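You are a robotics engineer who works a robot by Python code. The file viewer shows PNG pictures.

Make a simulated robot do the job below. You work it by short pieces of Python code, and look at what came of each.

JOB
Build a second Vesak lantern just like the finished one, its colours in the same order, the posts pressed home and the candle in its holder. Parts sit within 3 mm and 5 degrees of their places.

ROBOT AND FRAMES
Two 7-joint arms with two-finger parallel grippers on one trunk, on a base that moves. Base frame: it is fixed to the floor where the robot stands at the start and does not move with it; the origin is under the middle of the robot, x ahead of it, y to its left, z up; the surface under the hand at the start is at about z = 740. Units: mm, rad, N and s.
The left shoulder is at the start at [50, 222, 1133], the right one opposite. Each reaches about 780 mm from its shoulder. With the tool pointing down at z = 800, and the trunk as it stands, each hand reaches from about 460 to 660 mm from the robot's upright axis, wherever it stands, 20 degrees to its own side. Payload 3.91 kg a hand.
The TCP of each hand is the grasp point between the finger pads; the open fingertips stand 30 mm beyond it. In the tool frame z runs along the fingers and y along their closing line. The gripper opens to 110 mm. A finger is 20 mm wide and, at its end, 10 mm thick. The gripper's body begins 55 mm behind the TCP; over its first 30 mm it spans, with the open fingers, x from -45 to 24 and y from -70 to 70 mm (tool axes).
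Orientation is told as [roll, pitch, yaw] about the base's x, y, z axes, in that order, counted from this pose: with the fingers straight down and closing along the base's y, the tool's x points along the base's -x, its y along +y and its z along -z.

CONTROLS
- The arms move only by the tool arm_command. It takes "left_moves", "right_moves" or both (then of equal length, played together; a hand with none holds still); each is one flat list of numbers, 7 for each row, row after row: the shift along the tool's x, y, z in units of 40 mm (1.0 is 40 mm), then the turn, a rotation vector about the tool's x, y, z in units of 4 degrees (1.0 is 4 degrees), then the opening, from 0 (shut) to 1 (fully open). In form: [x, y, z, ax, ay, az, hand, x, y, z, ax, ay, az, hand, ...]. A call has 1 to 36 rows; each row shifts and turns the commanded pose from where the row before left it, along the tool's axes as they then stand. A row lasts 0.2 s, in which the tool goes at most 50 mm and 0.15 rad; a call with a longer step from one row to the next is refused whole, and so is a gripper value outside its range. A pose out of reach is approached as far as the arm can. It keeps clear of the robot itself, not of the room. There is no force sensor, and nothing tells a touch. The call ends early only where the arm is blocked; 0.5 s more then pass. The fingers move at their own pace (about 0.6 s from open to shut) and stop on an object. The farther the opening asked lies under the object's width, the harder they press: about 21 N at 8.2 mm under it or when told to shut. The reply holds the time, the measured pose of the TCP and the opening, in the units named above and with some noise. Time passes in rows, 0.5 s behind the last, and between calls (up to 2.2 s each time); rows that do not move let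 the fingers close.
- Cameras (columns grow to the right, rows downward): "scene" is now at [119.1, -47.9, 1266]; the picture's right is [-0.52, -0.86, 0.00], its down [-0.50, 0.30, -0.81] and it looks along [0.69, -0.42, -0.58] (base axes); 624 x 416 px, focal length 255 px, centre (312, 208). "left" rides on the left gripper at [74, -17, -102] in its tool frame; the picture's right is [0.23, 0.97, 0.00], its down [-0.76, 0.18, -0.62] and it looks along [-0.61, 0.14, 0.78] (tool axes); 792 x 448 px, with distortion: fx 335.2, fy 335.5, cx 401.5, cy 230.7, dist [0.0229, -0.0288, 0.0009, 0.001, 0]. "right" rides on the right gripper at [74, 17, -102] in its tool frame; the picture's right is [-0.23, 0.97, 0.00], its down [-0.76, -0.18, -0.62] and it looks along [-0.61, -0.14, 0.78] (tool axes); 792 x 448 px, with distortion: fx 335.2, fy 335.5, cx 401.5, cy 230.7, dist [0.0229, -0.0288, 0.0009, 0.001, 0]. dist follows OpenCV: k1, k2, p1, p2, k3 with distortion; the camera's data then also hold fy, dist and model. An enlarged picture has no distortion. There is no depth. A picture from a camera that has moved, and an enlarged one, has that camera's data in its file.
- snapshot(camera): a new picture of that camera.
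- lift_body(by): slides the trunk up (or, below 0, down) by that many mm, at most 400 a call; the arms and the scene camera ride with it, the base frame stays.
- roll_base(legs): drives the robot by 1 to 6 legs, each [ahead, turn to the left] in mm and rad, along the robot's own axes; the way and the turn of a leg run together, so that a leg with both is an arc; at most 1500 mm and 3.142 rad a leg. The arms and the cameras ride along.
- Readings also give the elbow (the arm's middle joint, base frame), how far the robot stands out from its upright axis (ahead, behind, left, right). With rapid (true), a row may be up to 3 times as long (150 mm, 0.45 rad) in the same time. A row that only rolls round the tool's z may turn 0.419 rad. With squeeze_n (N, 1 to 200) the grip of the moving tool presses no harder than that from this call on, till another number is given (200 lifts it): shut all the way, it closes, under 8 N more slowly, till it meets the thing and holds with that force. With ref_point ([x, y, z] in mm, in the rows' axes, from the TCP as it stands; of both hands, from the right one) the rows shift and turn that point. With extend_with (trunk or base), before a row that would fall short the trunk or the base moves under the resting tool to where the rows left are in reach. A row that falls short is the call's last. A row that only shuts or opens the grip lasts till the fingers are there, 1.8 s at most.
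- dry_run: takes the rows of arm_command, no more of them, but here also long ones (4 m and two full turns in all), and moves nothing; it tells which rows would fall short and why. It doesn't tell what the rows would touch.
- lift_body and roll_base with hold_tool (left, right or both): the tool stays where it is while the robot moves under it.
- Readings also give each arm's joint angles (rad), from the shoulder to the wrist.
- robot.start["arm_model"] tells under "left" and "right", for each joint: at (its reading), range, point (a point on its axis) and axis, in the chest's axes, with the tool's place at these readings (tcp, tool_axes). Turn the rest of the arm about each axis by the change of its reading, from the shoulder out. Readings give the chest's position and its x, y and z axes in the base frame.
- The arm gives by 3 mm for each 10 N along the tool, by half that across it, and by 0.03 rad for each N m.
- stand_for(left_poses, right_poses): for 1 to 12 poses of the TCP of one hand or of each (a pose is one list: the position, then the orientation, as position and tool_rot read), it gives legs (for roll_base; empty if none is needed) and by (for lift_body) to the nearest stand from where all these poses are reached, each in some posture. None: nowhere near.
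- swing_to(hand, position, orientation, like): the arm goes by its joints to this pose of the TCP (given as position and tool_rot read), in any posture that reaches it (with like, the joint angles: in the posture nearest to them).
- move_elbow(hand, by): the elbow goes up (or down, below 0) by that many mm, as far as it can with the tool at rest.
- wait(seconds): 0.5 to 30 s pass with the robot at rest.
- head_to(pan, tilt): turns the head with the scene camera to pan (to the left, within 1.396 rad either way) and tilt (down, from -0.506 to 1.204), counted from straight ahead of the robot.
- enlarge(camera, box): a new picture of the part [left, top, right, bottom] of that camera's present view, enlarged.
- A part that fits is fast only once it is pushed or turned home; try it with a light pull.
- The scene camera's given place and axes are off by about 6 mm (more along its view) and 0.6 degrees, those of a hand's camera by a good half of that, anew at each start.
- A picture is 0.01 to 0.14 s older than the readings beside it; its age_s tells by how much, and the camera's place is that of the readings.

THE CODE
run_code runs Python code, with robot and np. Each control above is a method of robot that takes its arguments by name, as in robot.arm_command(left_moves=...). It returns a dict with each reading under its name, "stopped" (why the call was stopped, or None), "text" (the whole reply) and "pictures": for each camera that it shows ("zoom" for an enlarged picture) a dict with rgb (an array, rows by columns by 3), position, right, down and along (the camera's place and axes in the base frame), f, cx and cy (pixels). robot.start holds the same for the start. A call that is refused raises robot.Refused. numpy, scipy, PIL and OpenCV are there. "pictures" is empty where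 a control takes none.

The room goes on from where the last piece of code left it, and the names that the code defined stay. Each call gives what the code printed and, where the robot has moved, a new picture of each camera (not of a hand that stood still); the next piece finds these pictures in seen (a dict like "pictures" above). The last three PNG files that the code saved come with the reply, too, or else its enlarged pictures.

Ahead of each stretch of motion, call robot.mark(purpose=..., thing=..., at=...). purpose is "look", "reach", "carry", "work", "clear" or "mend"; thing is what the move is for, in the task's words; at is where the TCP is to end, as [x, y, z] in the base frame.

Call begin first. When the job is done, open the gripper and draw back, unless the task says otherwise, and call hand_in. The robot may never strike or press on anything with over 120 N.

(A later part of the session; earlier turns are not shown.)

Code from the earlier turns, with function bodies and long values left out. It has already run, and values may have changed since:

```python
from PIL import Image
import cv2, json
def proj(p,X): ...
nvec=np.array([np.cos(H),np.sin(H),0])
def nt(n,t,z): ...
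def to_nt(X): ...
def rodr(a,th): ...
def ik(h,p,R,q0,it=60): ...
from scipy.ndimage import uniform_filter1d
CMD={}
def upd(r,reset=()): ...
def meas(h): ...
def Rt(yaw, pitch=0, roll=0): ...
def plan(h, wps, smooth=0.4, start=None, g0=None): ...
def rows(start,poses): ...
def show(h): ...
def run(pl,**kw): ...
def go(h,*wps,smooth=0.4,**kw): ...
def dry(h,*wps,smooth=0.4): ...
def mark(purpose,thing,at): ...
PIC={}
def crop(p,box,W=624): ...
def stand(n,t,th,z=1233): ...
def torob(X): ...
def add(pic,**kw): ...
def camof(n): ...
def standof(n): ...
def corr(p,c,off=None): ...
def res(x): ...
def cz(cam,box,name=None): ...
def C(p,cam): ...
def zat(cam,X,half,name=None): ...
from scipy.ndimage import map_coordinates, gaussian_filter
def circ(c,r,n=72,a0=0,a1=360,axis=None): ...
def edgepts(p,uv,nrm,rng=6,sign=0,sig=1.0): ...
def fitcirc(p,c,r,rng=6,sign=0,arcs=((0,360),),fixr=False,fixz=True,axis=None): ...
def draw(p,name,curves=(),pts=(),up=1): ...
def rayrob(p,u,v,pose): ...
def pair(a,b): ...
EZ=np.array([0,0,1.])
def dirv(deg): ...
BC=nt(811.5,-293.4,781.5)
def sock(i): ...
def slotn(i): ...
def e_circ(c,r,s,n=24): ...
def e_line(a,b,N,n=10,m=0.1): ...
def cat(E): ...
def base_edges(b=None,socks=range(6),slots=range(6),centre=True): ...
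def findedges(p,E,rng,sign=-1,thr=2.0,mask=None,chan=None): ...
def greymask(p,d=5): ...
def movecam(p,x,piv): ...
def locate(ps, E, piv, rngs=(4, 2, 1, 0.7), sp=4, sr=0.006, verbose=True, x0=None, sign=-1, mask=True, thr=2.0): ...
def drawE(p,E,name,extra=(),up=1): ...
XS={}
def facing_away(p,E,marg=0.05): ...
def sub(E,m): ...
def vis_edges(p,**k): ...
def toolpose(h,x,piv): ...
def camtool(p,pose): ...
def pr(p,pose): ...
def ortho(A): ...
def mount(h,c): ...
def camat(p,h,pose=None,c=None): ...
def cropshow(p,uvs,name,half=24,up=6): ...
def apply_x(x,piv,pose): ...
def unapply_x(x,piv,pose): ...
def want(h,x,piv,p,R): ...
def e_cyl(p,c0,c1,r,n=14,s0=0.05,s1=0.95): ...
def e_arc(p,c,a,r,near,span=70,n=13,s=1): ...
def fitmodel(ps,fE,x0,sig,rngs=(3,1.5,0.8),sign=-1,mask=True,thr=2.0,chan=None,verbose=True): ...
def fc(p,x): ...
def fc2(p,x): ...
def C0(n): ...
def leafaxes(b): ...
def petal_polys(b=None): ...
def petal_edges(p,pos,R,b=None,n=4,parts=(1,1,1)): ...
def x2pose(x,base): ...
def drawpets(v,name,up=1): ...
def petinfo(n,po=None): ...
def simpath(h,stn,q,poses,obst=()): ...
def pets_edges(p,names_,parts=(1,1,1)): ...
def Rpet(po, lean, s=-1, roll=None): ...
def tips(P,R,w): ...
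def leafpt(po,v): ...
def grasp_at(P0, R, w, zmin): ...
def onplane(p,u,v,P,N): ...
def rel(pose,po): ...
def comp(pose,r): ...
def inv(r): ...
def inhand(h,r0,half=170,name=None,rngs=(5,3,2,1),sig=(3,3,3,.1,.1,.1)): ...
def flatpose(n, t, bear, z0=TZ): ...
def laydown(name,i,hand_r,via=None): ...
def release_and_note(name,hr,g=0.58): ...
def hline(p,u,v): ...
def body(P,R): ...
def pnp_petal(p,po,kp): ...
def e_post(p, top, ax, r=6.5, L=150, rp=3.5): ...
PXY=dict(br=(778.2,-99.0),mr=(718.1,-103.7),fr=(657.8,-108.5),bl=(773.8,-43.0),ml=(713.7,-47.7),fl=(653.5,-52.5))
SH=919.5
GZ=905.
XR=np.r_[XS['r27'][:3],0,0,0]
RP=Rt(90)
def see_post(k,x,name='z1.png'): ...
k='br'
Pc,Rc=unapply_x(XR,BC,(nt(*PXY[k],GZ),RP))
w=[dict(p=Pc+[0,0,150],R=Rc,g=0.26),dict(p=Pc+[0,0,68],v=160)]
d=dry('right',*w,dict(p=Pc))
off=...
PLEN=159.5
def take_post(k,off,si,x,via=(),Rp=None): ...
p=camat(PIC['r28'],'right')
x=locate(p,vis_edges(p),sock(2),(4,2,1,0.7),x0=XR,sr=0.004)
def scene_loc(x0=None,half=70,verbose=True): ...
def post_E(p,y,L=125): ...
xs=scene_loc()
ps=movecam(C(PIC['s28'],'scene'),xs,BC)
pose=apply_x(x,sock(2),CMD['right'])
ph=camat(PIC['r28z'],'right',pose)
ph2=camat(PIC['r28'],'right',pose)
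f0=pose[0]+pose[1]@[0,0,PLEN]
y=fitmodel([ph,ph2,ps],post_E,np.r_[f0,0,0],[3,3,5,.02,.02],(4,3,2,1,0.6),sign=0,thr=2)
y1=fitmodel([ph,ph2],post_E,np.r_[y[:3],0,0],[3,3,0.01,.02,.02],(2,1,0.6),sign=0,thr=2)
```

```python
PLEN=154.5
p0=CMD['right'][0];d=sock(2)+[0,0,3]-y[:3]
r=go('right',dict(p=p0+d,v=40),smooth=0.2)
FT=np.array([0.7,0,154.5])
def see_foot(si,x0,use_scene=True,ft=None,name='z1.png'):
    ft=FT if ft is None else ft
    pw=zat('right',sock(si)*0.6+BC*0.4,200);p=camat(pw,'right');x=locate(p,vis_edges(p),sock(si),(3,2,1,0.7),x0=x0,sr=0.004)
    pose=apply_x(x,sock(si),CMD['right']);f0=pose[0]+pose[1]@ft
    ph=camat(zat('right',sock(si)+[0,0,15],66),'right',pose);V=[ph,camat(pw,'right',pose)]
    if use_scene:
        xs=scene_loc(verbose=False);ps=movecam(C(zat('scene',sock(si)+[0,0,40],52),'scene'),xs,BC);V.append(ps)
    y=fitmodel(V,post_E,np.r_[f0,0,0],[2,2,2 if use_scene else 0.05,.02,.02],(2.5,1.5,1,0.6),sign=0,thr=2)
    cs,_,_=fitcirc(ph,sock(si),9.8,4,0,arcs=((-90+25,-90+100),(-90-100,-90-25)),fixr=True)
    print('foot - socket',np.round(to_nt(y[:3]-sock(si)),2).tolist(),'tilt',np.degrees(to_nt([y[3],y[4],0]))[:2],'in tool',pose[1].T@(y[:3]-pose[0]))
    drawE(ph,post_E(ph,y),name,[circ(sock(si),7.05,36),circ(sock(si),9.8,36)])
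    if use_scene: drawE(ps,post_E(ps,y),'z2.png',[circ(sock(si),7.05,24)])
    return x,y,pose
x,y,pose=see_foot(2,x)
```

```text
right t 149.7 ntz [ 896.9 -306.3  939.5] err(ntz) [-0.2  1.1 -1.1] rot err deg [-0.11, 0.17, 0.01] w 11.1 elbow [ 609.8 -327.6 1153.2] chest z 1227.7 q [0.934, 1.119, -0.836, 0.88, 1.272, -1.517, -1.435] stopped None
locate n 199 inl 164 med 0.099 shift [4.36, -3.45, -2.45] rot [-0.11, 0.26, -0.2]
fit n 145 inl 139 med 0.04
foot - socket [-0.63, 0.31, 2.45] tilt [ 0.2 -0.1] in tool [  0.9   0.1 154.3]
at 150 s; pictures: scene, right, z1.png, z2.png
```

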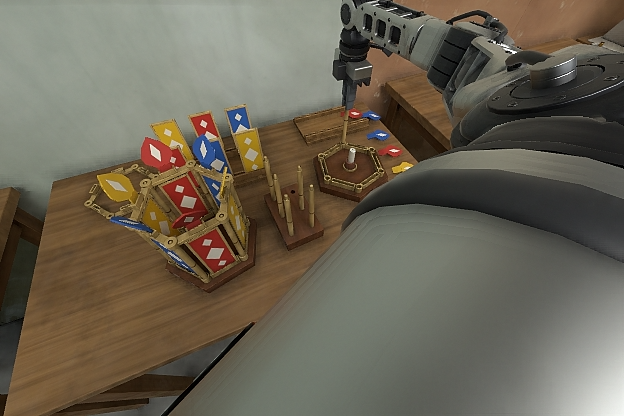

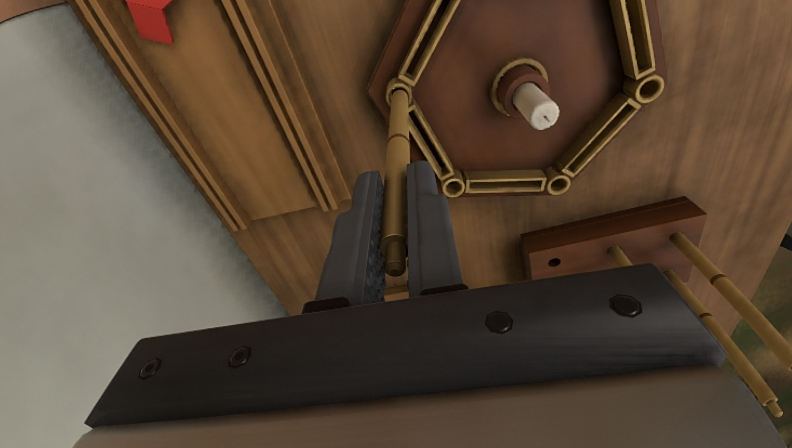

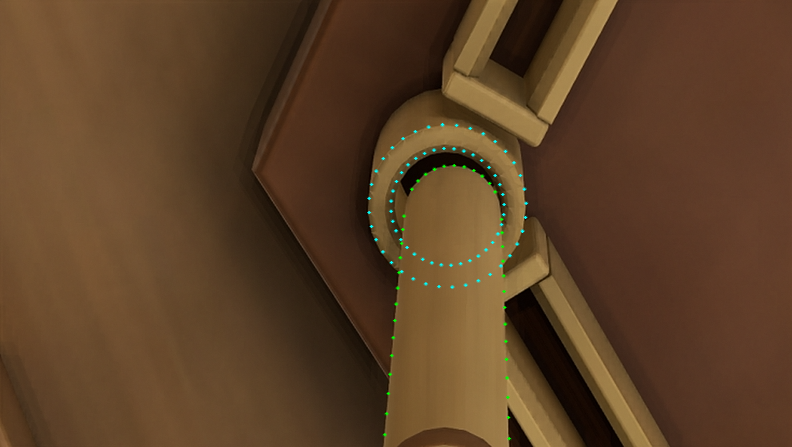

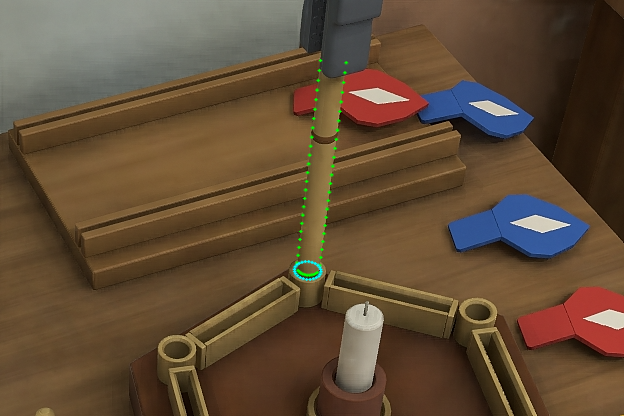

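```python
def slipref(): return cz('right',[330,200,462,290])['rgb'][100:380,300:480].astype(np.float32).mean(2)
def depth(si,x0,ref=None):
    pw=zat('right',sock(si)*0.6+BC*0.4,200);p=camat(pw,'right');x=locate(p,vis_edges(p),sock(si),(8,5,3,2,1,0.7),x0=x0,sr=0.004,sp=10)
    pose=apply_x(x,sock(si),CMD['right']);f=pose[0]+pose[1]@FT
    s=''
    if ref is not None:
        im=slipref();t=ref[120:260,55:125];m=cv2.matchTemplate(im,t,cv2.TM_CCOEFF_NORMED);_,v,_,l=cv2.minMaxLoc(m);s='slip px %s (%.2f)'%((l[0]-55,l[1]-120),v)
    print('foot (no slip) - socket',np.round(to_nt(f-sock(si)),2).tolist(),'give',round(x[2]-x0[2],2),s)
    return x
ref=slipref();Image.fromarray(ref.astype(np.uint8)).save('z3.png')
p0=CMD['right'][0];d=sock(2)-y[:3];d[2]=0
mark('work','post',p0-[0,0,22])
r=go('right',dict(p=p0+0.8*d+[0,0,-1.5],v=10),dict(p=p0+0.8*d+[0,0,-15],v=20),smooth=0.2)
x1=depth(2,x,ref)
zat('scene',sock(2)+[0,0,40],52,'z2.png');
```

```text
right t 151.2 ntz [ 896.9 -307.2  926.4] err(ntz) [-0.7  0.4  0.8] rot err deg [-0.11, 0.11, 0.01] w 11.1 elbow [ 613.5 -323.3 1149.4] chest z 1227.7 q [0.915, 1.1, -0.836, 0.85, 1.271, -1.485, -1.447] stopped None
locate n 185 inl 150 med 0.097 shift [4.67, -3.38, -1.74] rot [-0.15, 0.26, -0.2]
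foot (no slip) - socket [0.23, 0.24, -12.09] give 0.7 slip px (0, 0) (1.00)
at 151 s; pictures: scene, right, z3.png, z2.png
```

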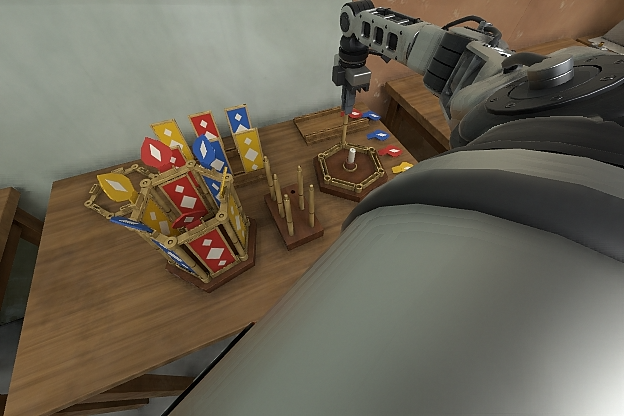

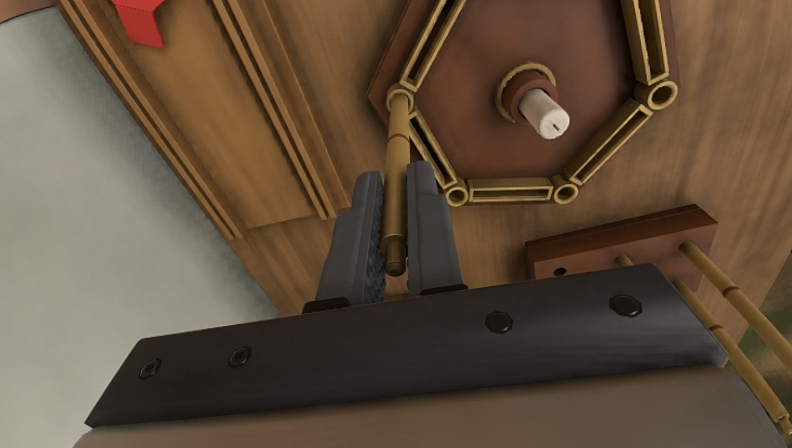

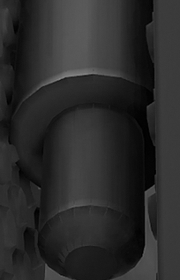

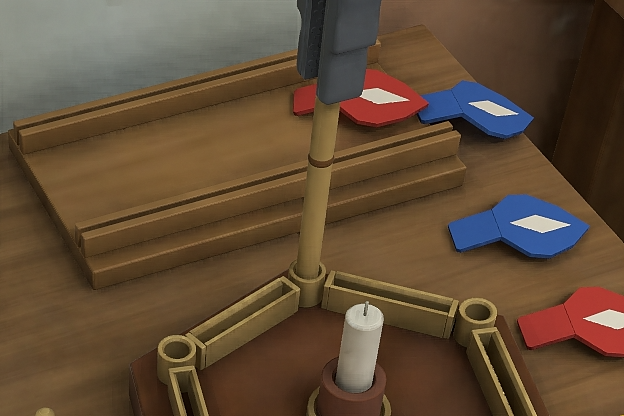

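```python
p0=CMD['right'][0]
r=go('right',dict(p=p0+[0,0,-13],v=15),smooth=0.2)
x2=depth(2,x+np.array([0,0,8,0,0,0]),ref);print('total give',x2[2]-x[2])
zat('scene',sock(2)+[0,0,40],52,'z2.png');
```

```text
right t 152.5 ntz [ 898.6 -306.4  922.2] err(ntz) [1.  1.2 9.6] rot err deg [-0.17, -0.06, -0.05] w 11.2 elbow [ 613.6 -320.6 1144.7] chest z 1227.5 q [0.909, 1.087, -0.834, 0.831, 1.267, -1.471, -1.456] stopped None
locate n 176 inl 152 med 0.082 shift [5.01, -3.2, 6.88] rot [-0.21, 0.17, -0.2]
foot (no slip) - socket [0.54, 0.37, -16.48] give 1.32 slip px (-1, 0) (0.98)
total give 9.321667783893137
at 153 s; pictures: scene, right, z2.png
```

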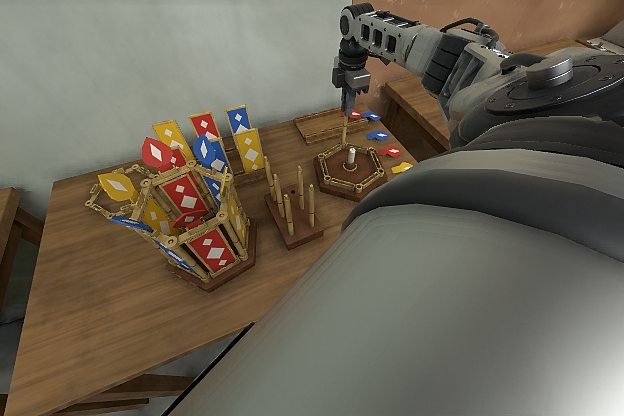

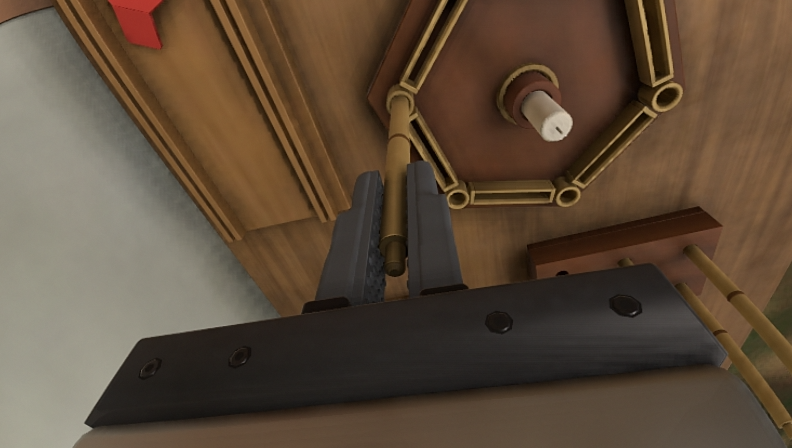

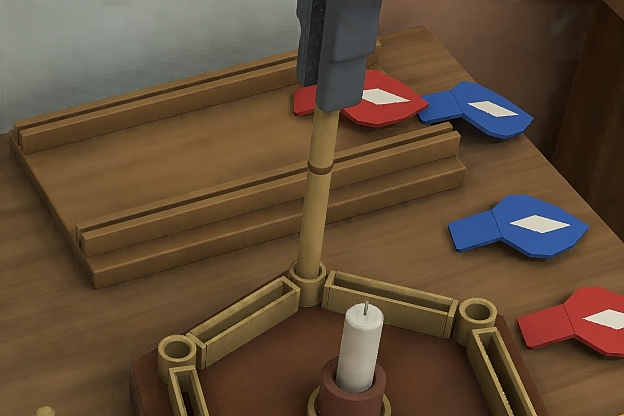

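```python
p0=CMD['right'][0]
r=go('right',dict(p=p0+[0,0,10.8],v=20),smooth=0.2)
x3=depth(2,x+np.array([0,0,-1,0,0,0]),ref);print('pull (mm of give)',x3[2]-(x[2]+0.5))
xs=scene_loc();pz=zat('scene',sock(2)+[0,0,45],52,'z2.png');ps=movecam(C(pz,'scene'),xs,BC)
def node_height(p,c,zr=(50,90)):
    # darkest line along the camera-facing side of a post standing at c (socket top centre)
    v=p['position']-c;v[2]=0;v/=np.linalg.norm(v);zs=np.arange(zr[0],zr[1],0.1);w=np.cross(EZ,v);tot=0
    for a in (-0.4,0,0.4):
        uv=proj(p,c+6.1*(v*np.cos(a)+w*np.sin(a))+np.outer(zs,EZ));tot=tot+map_coordinates(p['rgb'][...,1].astype(float),[uv[:,1]-.5,uv[:,0]-.5],order=1)
    tot=uniform_filter1d(tot,9);dk=np.clip(np.median(tot)-tot-0.4*(np.median(tot)-tot.min()),0,None);return (dk*zs).sum()/dk.sum()
print('node height, new post',node_height(ps,sock(2)).round(2))
PIC['s29_m']=zat('scene',nt(650,120,810),52,'z3.png');xs29=xs
```

```text
right t 153.5 ntz [ 898.7 -306.4  921.8] err(ntz) [ 1.1  1.2 -1.6] rot err deg [-0.23, 0.17, -0.1] w 11.1 elbow [ 612.3 -322.2 1144.9] chest z 1227.3 q [0.904, 1.096, -0.831, 0.848, 1.271, -1.477, -1.449] stopped None
locate n 176 inl 146 med 0.083 shift [4.7, -3.28, -4.0] rot [-0.18, 0.21, -0.21]
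foot (no slip) - socket [0.26, 0.33, -16.55] give -0.55 slip px (-1, 7) (0.98)
pull (mm of give) -2.049835539432639
locate n 322 inl 280 med 0.069 shift [3.85, -0.18, -1.91] rot [0.02, 0.05, -0.04]
node height, new post 67.8
at 154 s; pictures: scene, z2.png, z3.png
```

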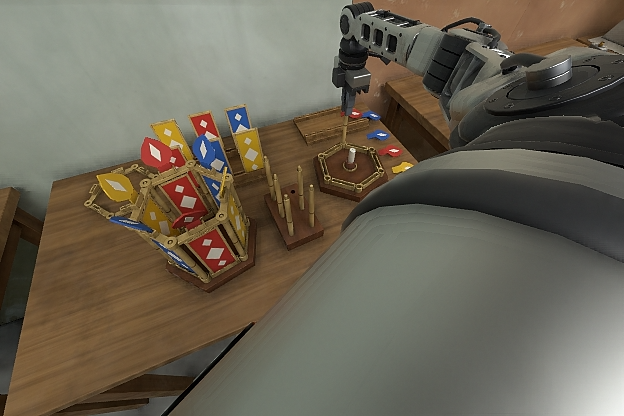

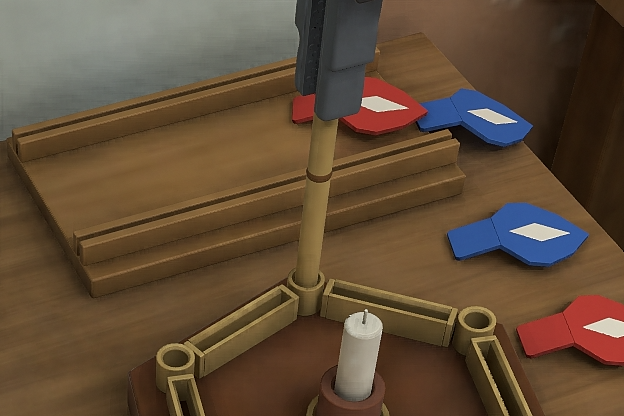

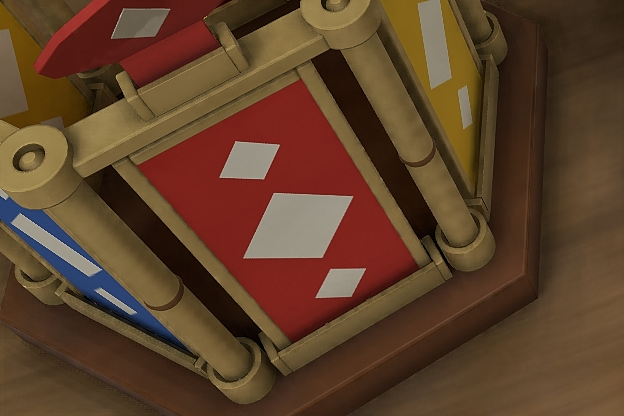

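```python
pm=movecam(C(PIC['s29_m'],'scene'),xs29,BC)
for c0 in (nt(635.1,72.6,781.5),nt(614.3,162.7,781.5)):
    def fE(p,y):
        c=c0+[y[0],y[1],0];return cat([e_cyl(p,c+[0,0,10],c+[0,0,140],6,20),e_arc(p,c,EZ,9.8,True,80,15),e_arc(p,c+[0,0,167.1+y[2]],EZ,12,False,90,15)])
    y=fitmodel(pm,fE,[0,0,0],[3,3,3],(3,2,1),sign=0,thr=2);print(to_nt(y),node_height(pm,c0+[y[0],y[1],0]).round(1))
drawE(pm,fE(pm,y),'z3.png')
XR=np.r_[x3[:2],-1.95,0,0,0];XR0=np.r_[XS['r27'][:3],0,0,0]
def leave_to(knext,x,thing='post'):
    p0=CMD['right'][0]
    mark('clear','post',p0+[0,0,70])
    go('right',dict(g=0.26,T=0.1),smooth=0)
    Pc,Rc=unapply_x(x,BC,(nt(*PXY[knext],GZ),RP))
    mark('reach','post',Pc)
    go('right',dict(p=np.r_[p0[:2],1005],v=170),dict(p=np.r_[Pc[:2],1005],R=Rc),dict(p=Pc+[0,0,68],v=130))
leave_to('mr',XR0)
off=see_post('mr',XR0)
```

```text
fit n 56 inl 52 med 0.125
[-4.3 -1.2  4. ] 81.7
fit n 44 inl 27 med 0.246
[ 2.6  1.1 -4. ] 68.2
right t 154.1 ntz [ 896.6 -307.1  924.7] err(ntz) [-1.   0.5  1.3] rot err deg [-0.11, 0.06, -0.1] w 29.0 elbow [ 612.3 -323.6 1146.6] chest z 1227.6 q [0.908, 1.098, -0.831, 0.85, 1.271, -1.48, -1.449] stopped None
right t 157.0 ntz [713.5 -99.8 975.7] err(ntz) [-1.1  1.3  1.6] rot err deg [-0.23, 0.17, -0.1] w 29.0 elbow [ 586.8 -358.6 1155.7] chest z 1227.4 q [0.759, 1.241, -0.857, 2.042, 1.33, -1.618, -0.4] stopped None
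fit n 53 inl 47 med 0.064
post offset [-0.  -1.2 -0.1]
at 157 s; pictures: scene, right, z3.png, z1.png
```

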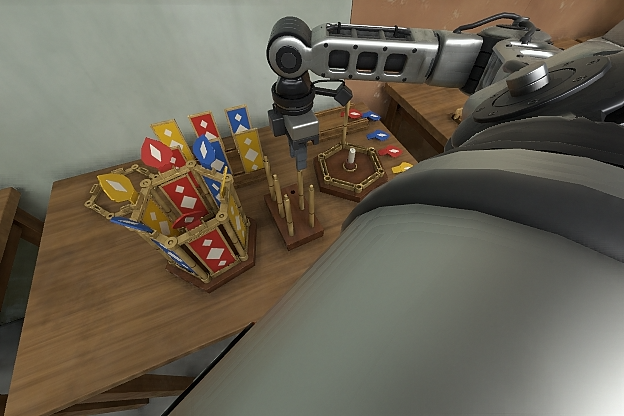

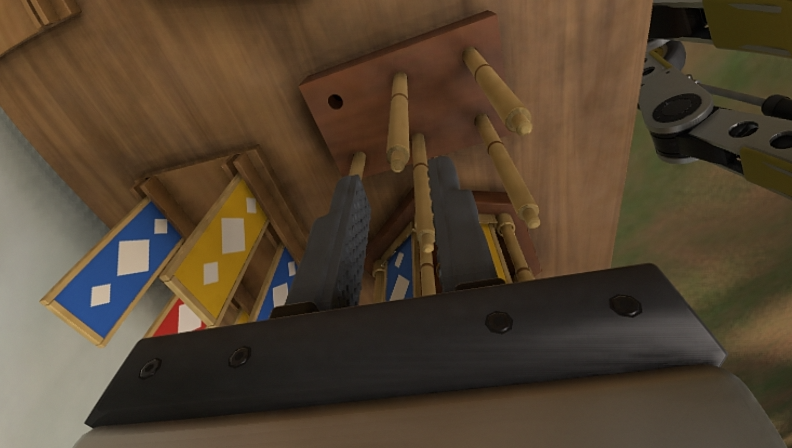

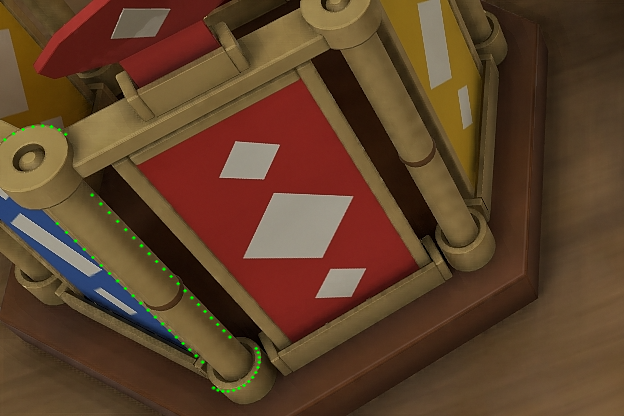

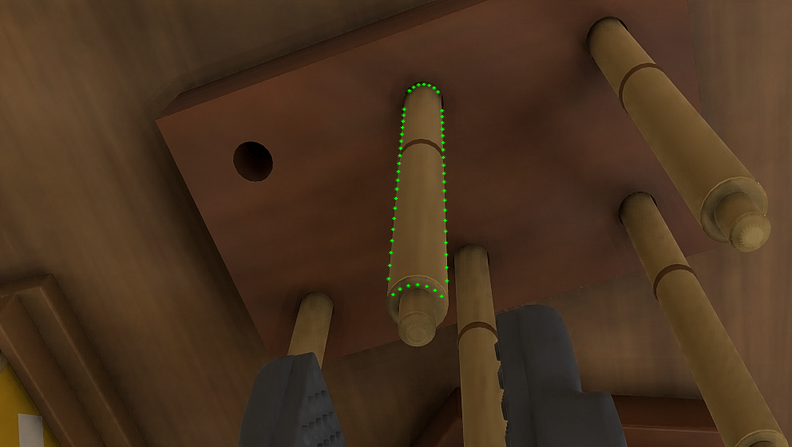

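```python
def take_post(k,off,si,x,xs_,via=(),Rp=None):
    Rp=RP if Rp is None else Rp
    Pc,Rc=unapply_x(x,BC,(nt(*PXY[k],GZ)+off,RP))
    mark('reach','post',Pc)
    go('right',dict(p=Pc+[0,0,45],v=120),dict(p=Pc,v=110))
    go('right',dict(g=0,T=0.1),smooth=0)
    P2,R2=unapply_x(xs_,BC,(sock(si)+[0,0,4.5]-Rp@FT,Rp))
    mark('carry','post',P2-[0,0,21])
    top=Pc[2]+108
    w=[dict(p=Pc+[0,0,35],v=90),dict(p=Pc+[0,0,104],v=200)]+[dict(p=unapply_x(x,BC,(nt(*v,GZ+108),RP))[0]) for v in via]+[dict(p=np.r_[P2[:2],top],R=R2),dict(p=P2+[0,0,15],v=140),dict(p=P2,v=40)]
    return go('right',*w)
def press(si,x,y):
    ref=slipref();p0=CMD['right'][0];d=sock(si)-y[:3];h0=-d[2];d[2]=0;g=0.85*d
    mark('work','post',p0-[0,0,h0+16.5])
    go('right',dict(p=p0+g+[0,0,-(h0-1.5)],v=10),dict(p=p0+g+[0,0,-h0-12],v=28),dict(p=p0+g+[0,0,-h0-25],v=22),smooth=0.2)
    x2=depth(si,x+np.array([0,0,8,0,0,0]),ref);print('press give',round(x2[2]-x[2],1))
    go('right',dict(p=CMD['right'][0]+[0,0,x2[2]-x[2]+2.0],v=25),smooth=0.2)
    x3=depth(si,x+np.array([0,0,-2,0,0,0]),ref);print('pull give',round(x3[2]-x[2],1))
    xs=scene_loc(verbose=False);ps=movecam(C(zat('scene',sock(si)+[0,0,45],52,'z2.png'),'scene'),xs,BC);print('node',node_height(ps,sock(si)).round(2))
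FT=np.array([0.2,0,154.5])
r=take_post('mr',off,3,XR0,XR)
x,y,pose=see_foot(3,XR)
```

```text
right t 158.5 ntz [ 715.3 -102.5  907.4] err(ntz) [ 0.8 -0.2  1.3] rot err deg [-0.23, 0.17, -0.1] w 29.0 elbow [ 580.6 -354.8 1136.7] chest z 1227.4 q [0.639, 1.199, -0.929, 1.962, 1.199, -1.461, -0.428] stopped None
right t 159.1 ntz [ 715.2 -102.4  907.5] err(ntz) [ 0.7 -0.1  1.4] rot err deg [-0.23, 0.17, -0.1] w 10.9 elbow [ 580.6 -354.8 1136.7] chest z 1227.4 q [0.639, 1.199, -0.929, 1.962, 1.199, -1.461, -0.428] stopped None
right t 163.0 ntz [ 836.5 -376.8  942.7] err(ntz) [0.5 0.8 0.2] rot err deg [-0.23, 0.17, -0.1] w 10.9 elbow [ 555.1 -387.  1187.1] chest z 1227.4 q [0.616, 1.424, -0.784, 1.126, 1.531, -1.375, -1.454] stopped None
locate n 174 inl 148 med 0.083 shift [5.1, -3.33, -1.29] rot [-0.1, -0.02, -0.18]
fit n 144 inl 137 med 0.037
foot - socket [0.17, 1.05, 3.74] tilt [0.  0.1] in tool [ -0.9   0.2 155.9]
at 163 s; pictures: scene, right, z1.png, z2.png
```

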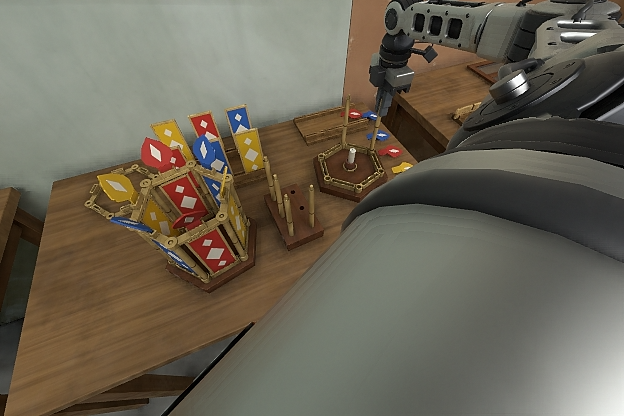

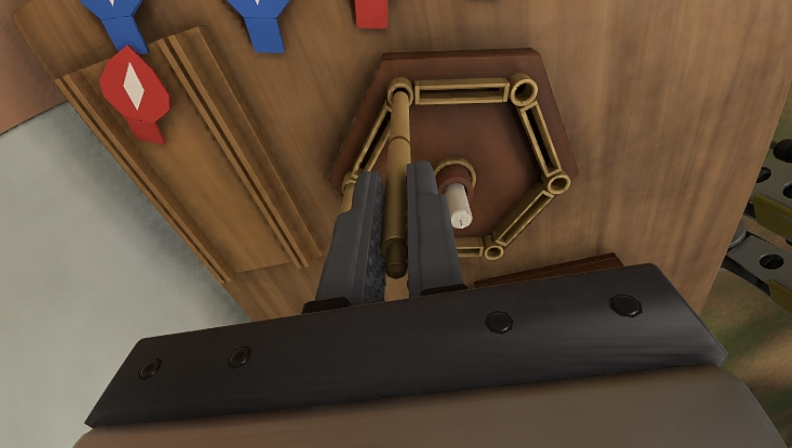

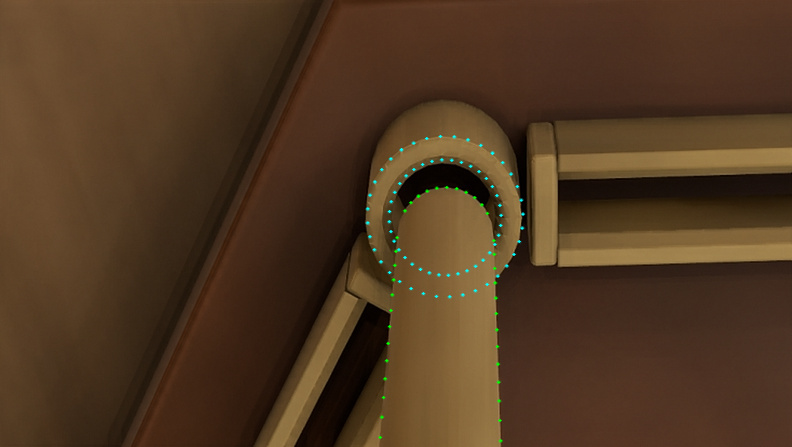

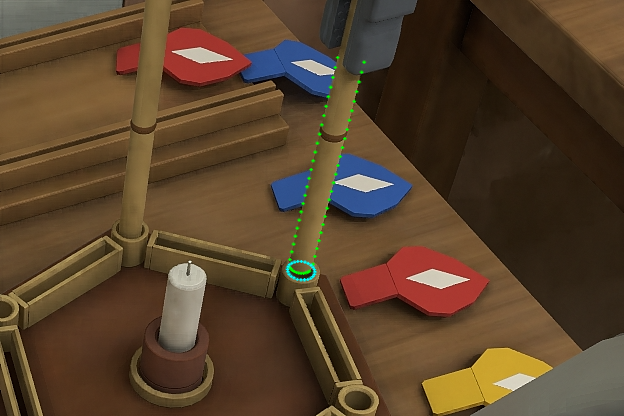

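```python
FT=pose[1].T@(y[:3]-pose[0]);y[:3]-=0.25*nvec
press(3,x,y)
```

```text
right t 164.8 ntz [ 836.4 -377.6  922.1] err(ntz) [0.4 0.9 8.4] rot err deg [-0.17, -0.11, -0.16] w 10.9 elbow [ 556.6 -382.4 1182.6] chest z 1228.5 q [0.59, 1.393, -0.791, 1.084, 1.529, -1.33, -1.47] stopped None
locate n 170 inl 145 med 0.1 shift [5.19, -3.22, 7.02] rot [-0.09, -0.11, -0.21]
foot (no slip) - socket [0.37, 0.23, -16.69] give 0.31 slip px (-1, 0) (0.97)
press give 8.3
right t 165.9 ntz [ 836.1 -377.5  921.9] err(ntz) [ 0.1  1.  -2.1] rot err deg [-0.06, -0.06, 0.01] w 10.9 elbow [ 556.5 -389.8 1182.9] chest z 1227.9 q [0.585, 1.403, -0.791, 1.101, 1.531, -1.33, -1.463] stopped None
locate n 170 inl 141 med 0.102 shift [4.88, -3.39, -3.42] rot [-0.15, -0.07, -0.11]
foot (no slip) - socket [0.03, 0.06, -16.82] give -0.12 slip px (-1, 4) (0.97)
pull give -2.1
node 67.53
at 166 s; pictures: scene, right, z2.png
```

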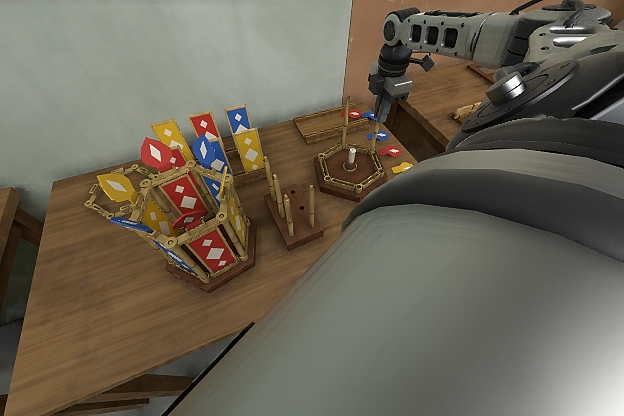

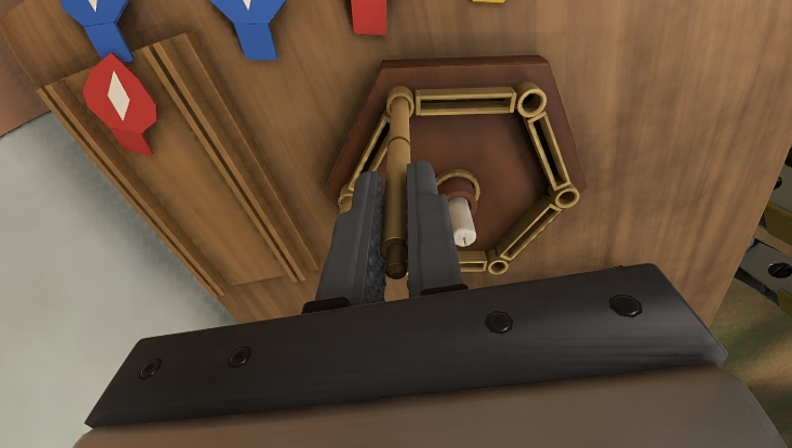

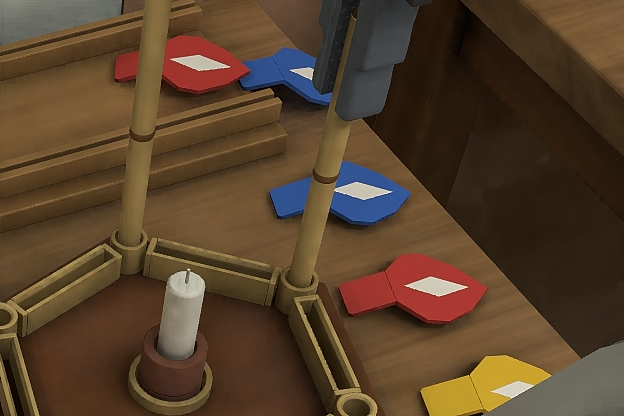

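```python
FT=np.array([0.,0,155.])
leave_to('fr',XR0);off=see_post('fr',XR0,'z3.png')
if np.linalg.norm(off)<3:
    r=take_post('fr',off,4,XR0,XR)
    x,y,pose=see_foot(4,XR)
```

```text
right t 166.5 ntz [ 835.5 -378.1  925.3] err(ntz) [-0.5  0.3  1.3] rot err deg [-0.06, -0.06, 0.01] w 29.3 elbow [ 554.3 -386.6 1184.3] chest z 1228.1 q [0.588, 1.403, -0.789, 1.101, 1.529, -1.337, -1.463] stopped None
right t 169.7 ntz [ 654.7 -106.   974.7] err(ntz) [ 0.5 -0.1  0.6] rot err deg [-0.17, 0.06, 0.01] w 29.3 elbow [ 563.8 -377.2 1176.7] chest z 1228.0 q [0.703, 1.363, -0.888, 2.281, 1.34, -1.546, -0.243] stopped None
fit n 52 inl 50 med 0.067
post offset [ 0.4 -1.1 -1.4]
right t 171.3 ntz [ 653.8 -105.   906.5] err(ntz) [-0.9  2.1  0.4] rot err deg [-0.06, 0.06, 0.01] w 29.3 elbow [ 564.  -372.7 1154.4] chest z 1228.0 q [0.576, 1.307, -0.981, 2.192, 1.161, -1.4, -0.258] stopped None
right t 171.9 ntz [ 653.7 -105.   906.5] err(ntz) [-1.   2.1  0.4] rot err deg [-0.06, 0.06, 0.01] w 11.1 elbow [ 564.  -372.7 1154.4] chest z 1228.0 q [0.576, 1.307, -0.981, 2.194, 1.161, -1.4, -0.258] stopped None
right t 175.7 ntz [ 744.8 -357.7  942.3] err(ntz) [-0.7  1.5 -0.7] rot err deg [-0.06, 0.06, 0.01] w 11.1 elbow [ 496.9 -421.2 1267.9] chest z 1226.0 q [0.632, 1.782, -1.134, 1.637, 1.726, -1.077, -1.248] stopped None
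locate n 186 inl 157 med 0.109 shift [4.41, -3.93, -1.66] rot [-0.17, 0.07, -0.06]
fit n 143 inl 132 med 0.03
foot - socket [-0.33, -0.42, 4.3] tilt [-0.   0.1] in tool [ -0.2   0.  155.5]
at 176 s; pictures: scene, right, z3.png, z1.png, z2.png
```

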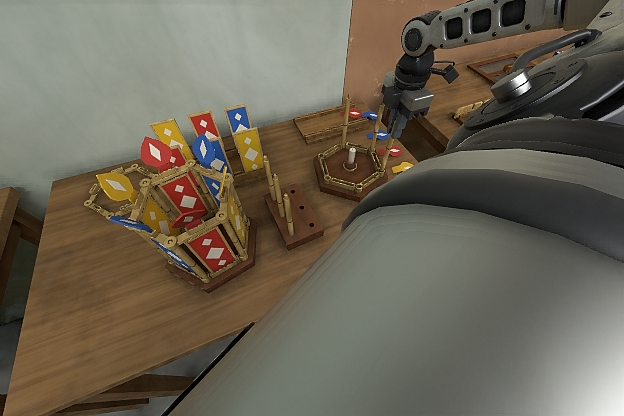

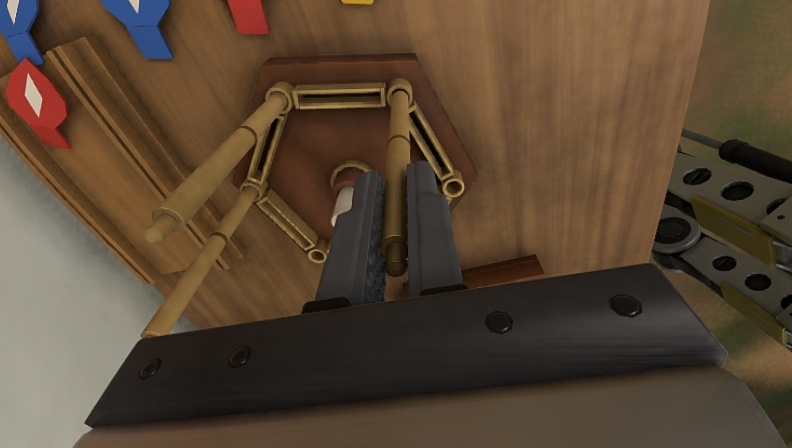

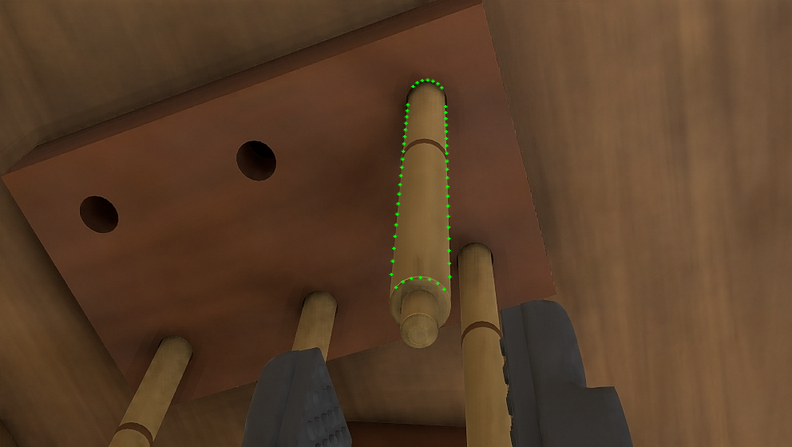

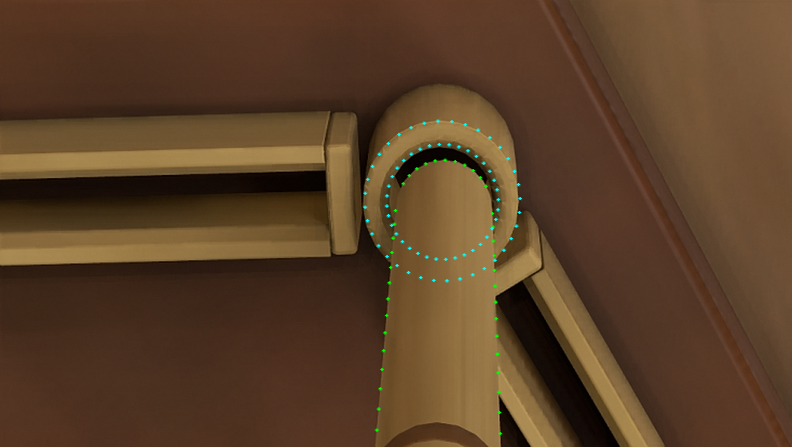

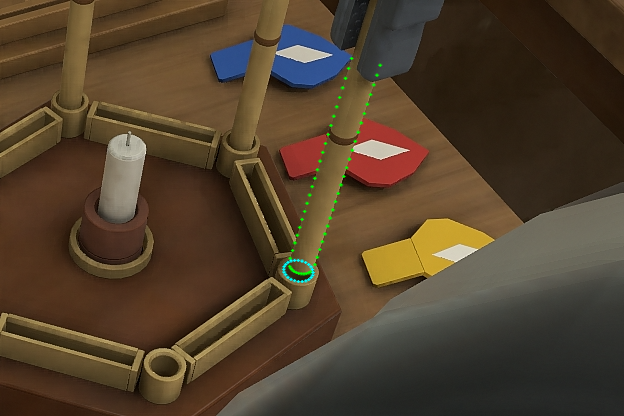

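```python
FT=pose[1].T@(y[:3]-pose[0]);y[:3]-=0.15*nvec
press(4,x,y)
```

```text
right t 177.6 ntz [ 746.8 -358.8  922.1] err(ntz) [0.9 0.  8.4] rot err deg [-0.17, -0.17, -0.22] w 11.4 elbow [ 504.4 -418.7 1257.5] chest z 1225.2 q [0.609, 1.742, -1.161, 1.607, 1.71, -1.026, -1.243] stopped None
locate n 176 inl 155 med 0.091 shift [5.21, -3.88, 6.64] rot [-0.16, -0.07, -0.18]
foot (no slip) - socket [0.91, -0.09, -16.71] give 0.31 slip px (-1, 8) (0.97)
press give 8.3
right t 178.7 ntz [ 744.7 -356.9  920.8] err(ntz) [-1.2  1.9 -3.1] rot err deg [-0.06, 0.0, -0.05] w 11.1 elbow [ 505.5 -417.6 1259.4] chest z 1226.2 q [0.609, 1.751, -1.161, 1.621, 1.71, -1.026, -1.239] stopped None
locate n 176 inl 142 med 0.093 shift [4.61, -3.82, -4.37] rot [-0.19, -0.01, 0.13]
foot (no slip) - socket [0.26, -0.02, -17.42] give -0.71 slip px (-1, 14) (0.98)
pull give -2.7
node 67.66
at 179 s; pictures: scene, right, z2.png
```

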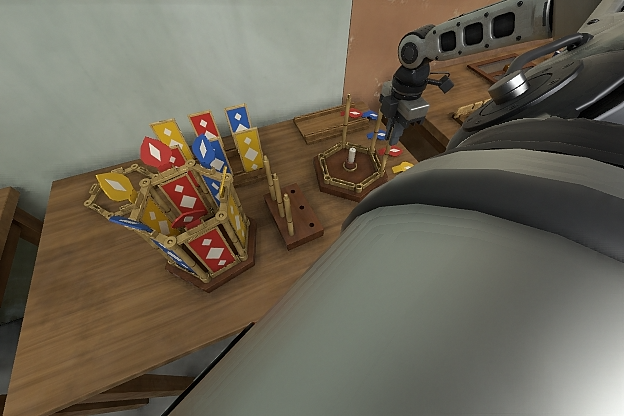

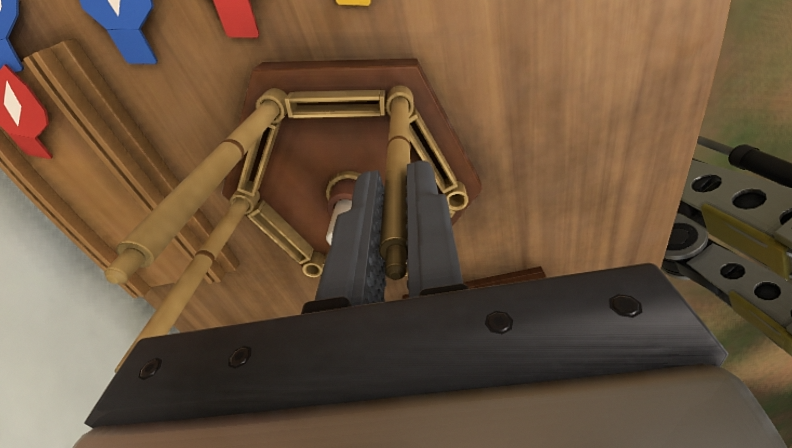

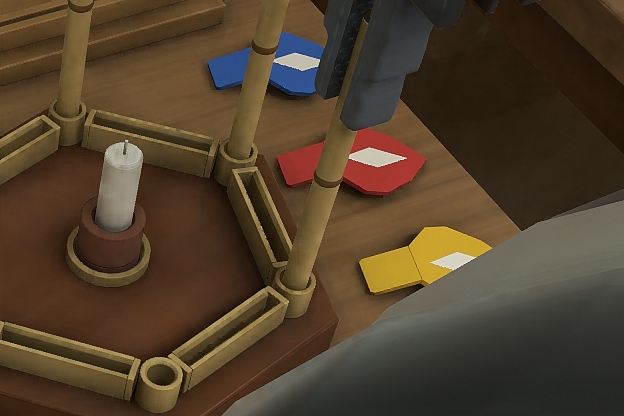

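```python
FT=np.array([0.,0,155.])
leave_to('bl',XR0);off=see_post('bl',XR0,'z3.png')
if np.linalg.norm(off)<3:
    r=take_post('bl',off,1,XR0,XR)
    x,y,pose=see_foot(1,XR)
```

```text
right t 179.3 ntz [ 745.8 -359.   923.8] err(ntz) [-0.1 -0.2 -0.1] rot err deg [-0.06, 0.0, -0.05] w 28.8 elbow [ 504.  -418.9 1258.5] chest z 1226.4 q [0.611, 1.751, -1.157, 1.616, 1.714, -1.031, -1.244] stopped None
right t 182.6 ntz [769.8 -39.6 974.4] err(ntz) [-0.5  0.8  0.3] rot err deg [-0.06, 0.0, -0.05] w 28.8 elbow [ 627.4 -285.3 1122.2] chest z 1228.3 q [0.904, 0.946, -0.89, 1.751, 1.222, -1.742, -0.461] stopped None
fit n 49 inl 44 med 0.043
post offset [-0.5 -0.8 -0.9]
right t 184.2 ntz [769.4 -40.9 905.9] err(ntz) [-0.4  0.3 -0.2] rot err deg [-0.06, 0.0, -0.05] w 28.8 elbow [ 615.  -284.6 1101.4] chest z 1228.3 q [0.792, 0.916, -0.941, 1.676, 1.127, -1.587, -0.497] stopped None
right t 184.8 ntz [769.4 -40.9 906. ] err(ntz) [-0.4  0.3 -0.1] rot err deg [-0.06, 0.0, -0.05] w 10.8 elbow [ 615.  -284.6 1101.4] chest z 1228.3 q [0.792, 0.916, -0.939, 1.676, 1.127, -1.587, -0.497] stopped None
right t 188.1 ntz [ 867.7 -220.4  943.8] err(ntz) [-0.4  0.6  0.8] rot err deg [-0.06, 0.11, -0.05] w 10.8 elbow [ 601.4 -331.2 1143.6] chest z 1228.2 q [0.843, 1.14, -0.826, 1.253, 1.281, -1.545, -1.098] stopped None
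locate n 115 inl 93 med 0.127 shift [3.91, -3.18, -1.16] rot [-0.02, -0.01, 0.24]
fit n 138 inl 127 med 0.068
foot - socket [-0.84, 0.36, 5.05] tilt [-0.   0.3] in tool [ -0.3   0.  155.2]
at 188 s; pictures: scene, right, z3.png, z1.png, z2.png
```

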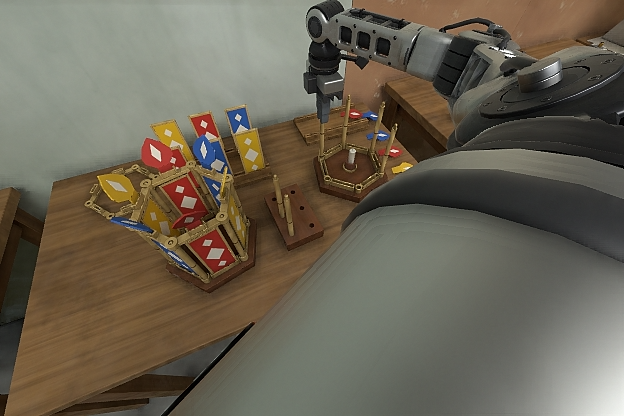

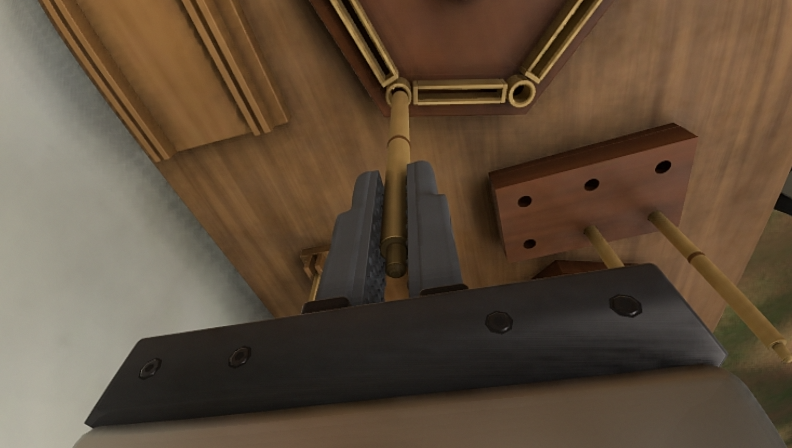

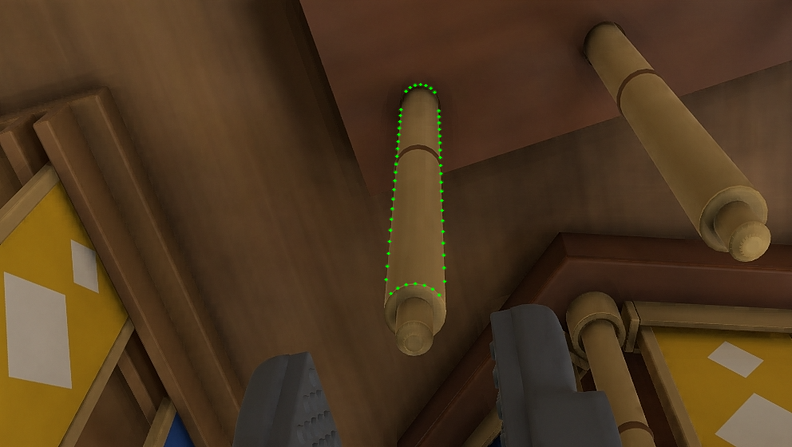

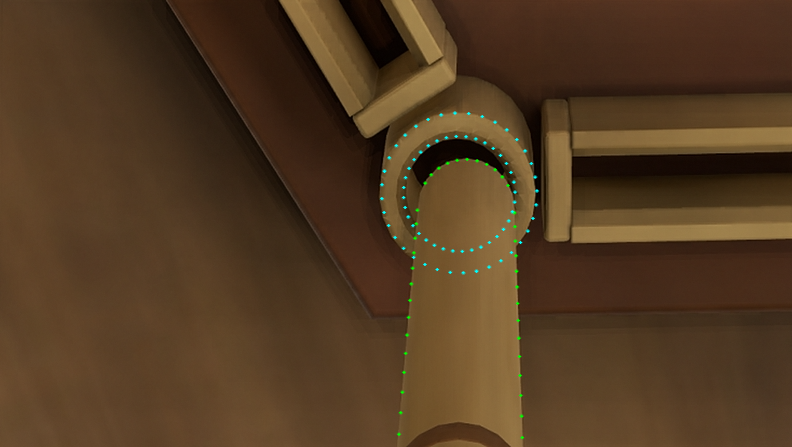

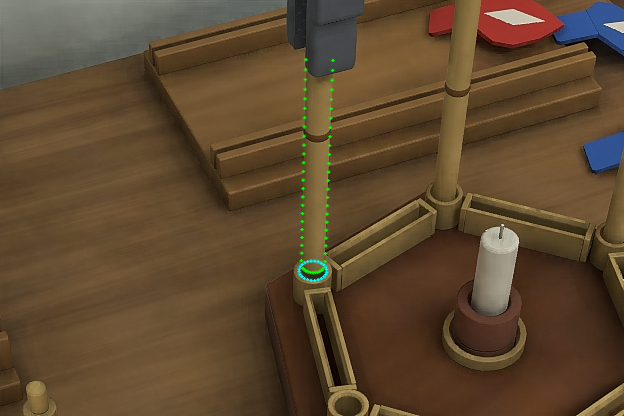

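```python
FT=pose[1].T@(y[:3]-pose[0]);y[:3]-=0.1*nvec
press(1,x,y)
```

```text
right t 190.1 ntz [ 868.1 -221.4  921.6] err(ntz) [-0.8 -0.1  8.7] rot err deg [-0.06, -0.11, -0.16] w 10.9 elbow [ 603.5 -329.7 1138.7] chest z 1228.8 q [0.815, 1.11, -0.833, 1.206, 1.267, -1.496, -1.117] stopped None
locate n 115 inl 97 med 0.084 shift [4.67, -2.97, 7.36] rot [-0.0, -0.02, 0.21]
foot (no slip) - socket [0.73, 0.26, -16.47] give 0.53 slip px (-2, 1) (0.97)
press give 8.5
right t 191.1 ntz [ 868.1 -221.3  921.1] err(ntz) [-0.9 -0.  -2.3] rot err deg [0.0, 0.0, -0.16] w 10.8 elbow [ 602.5 -331.  1137.8] chest z 1228.2 q [0.812, 1.115, -0.829, 1.218, 1.271, -1.497, -1.112] stopped None
locate n 116 inl 98 med 0.097 shift [4.31, -2.75, -3.55] rot [-0.02, -0.02, 0.25]
foot (no slip) - socket [0.37, 0.48, -16.86] give -0.38 slip px (-1, 8) (0.97)
pull give -2.4
node 67.87
at 191 s; pictures: scene, right, z2.png
```

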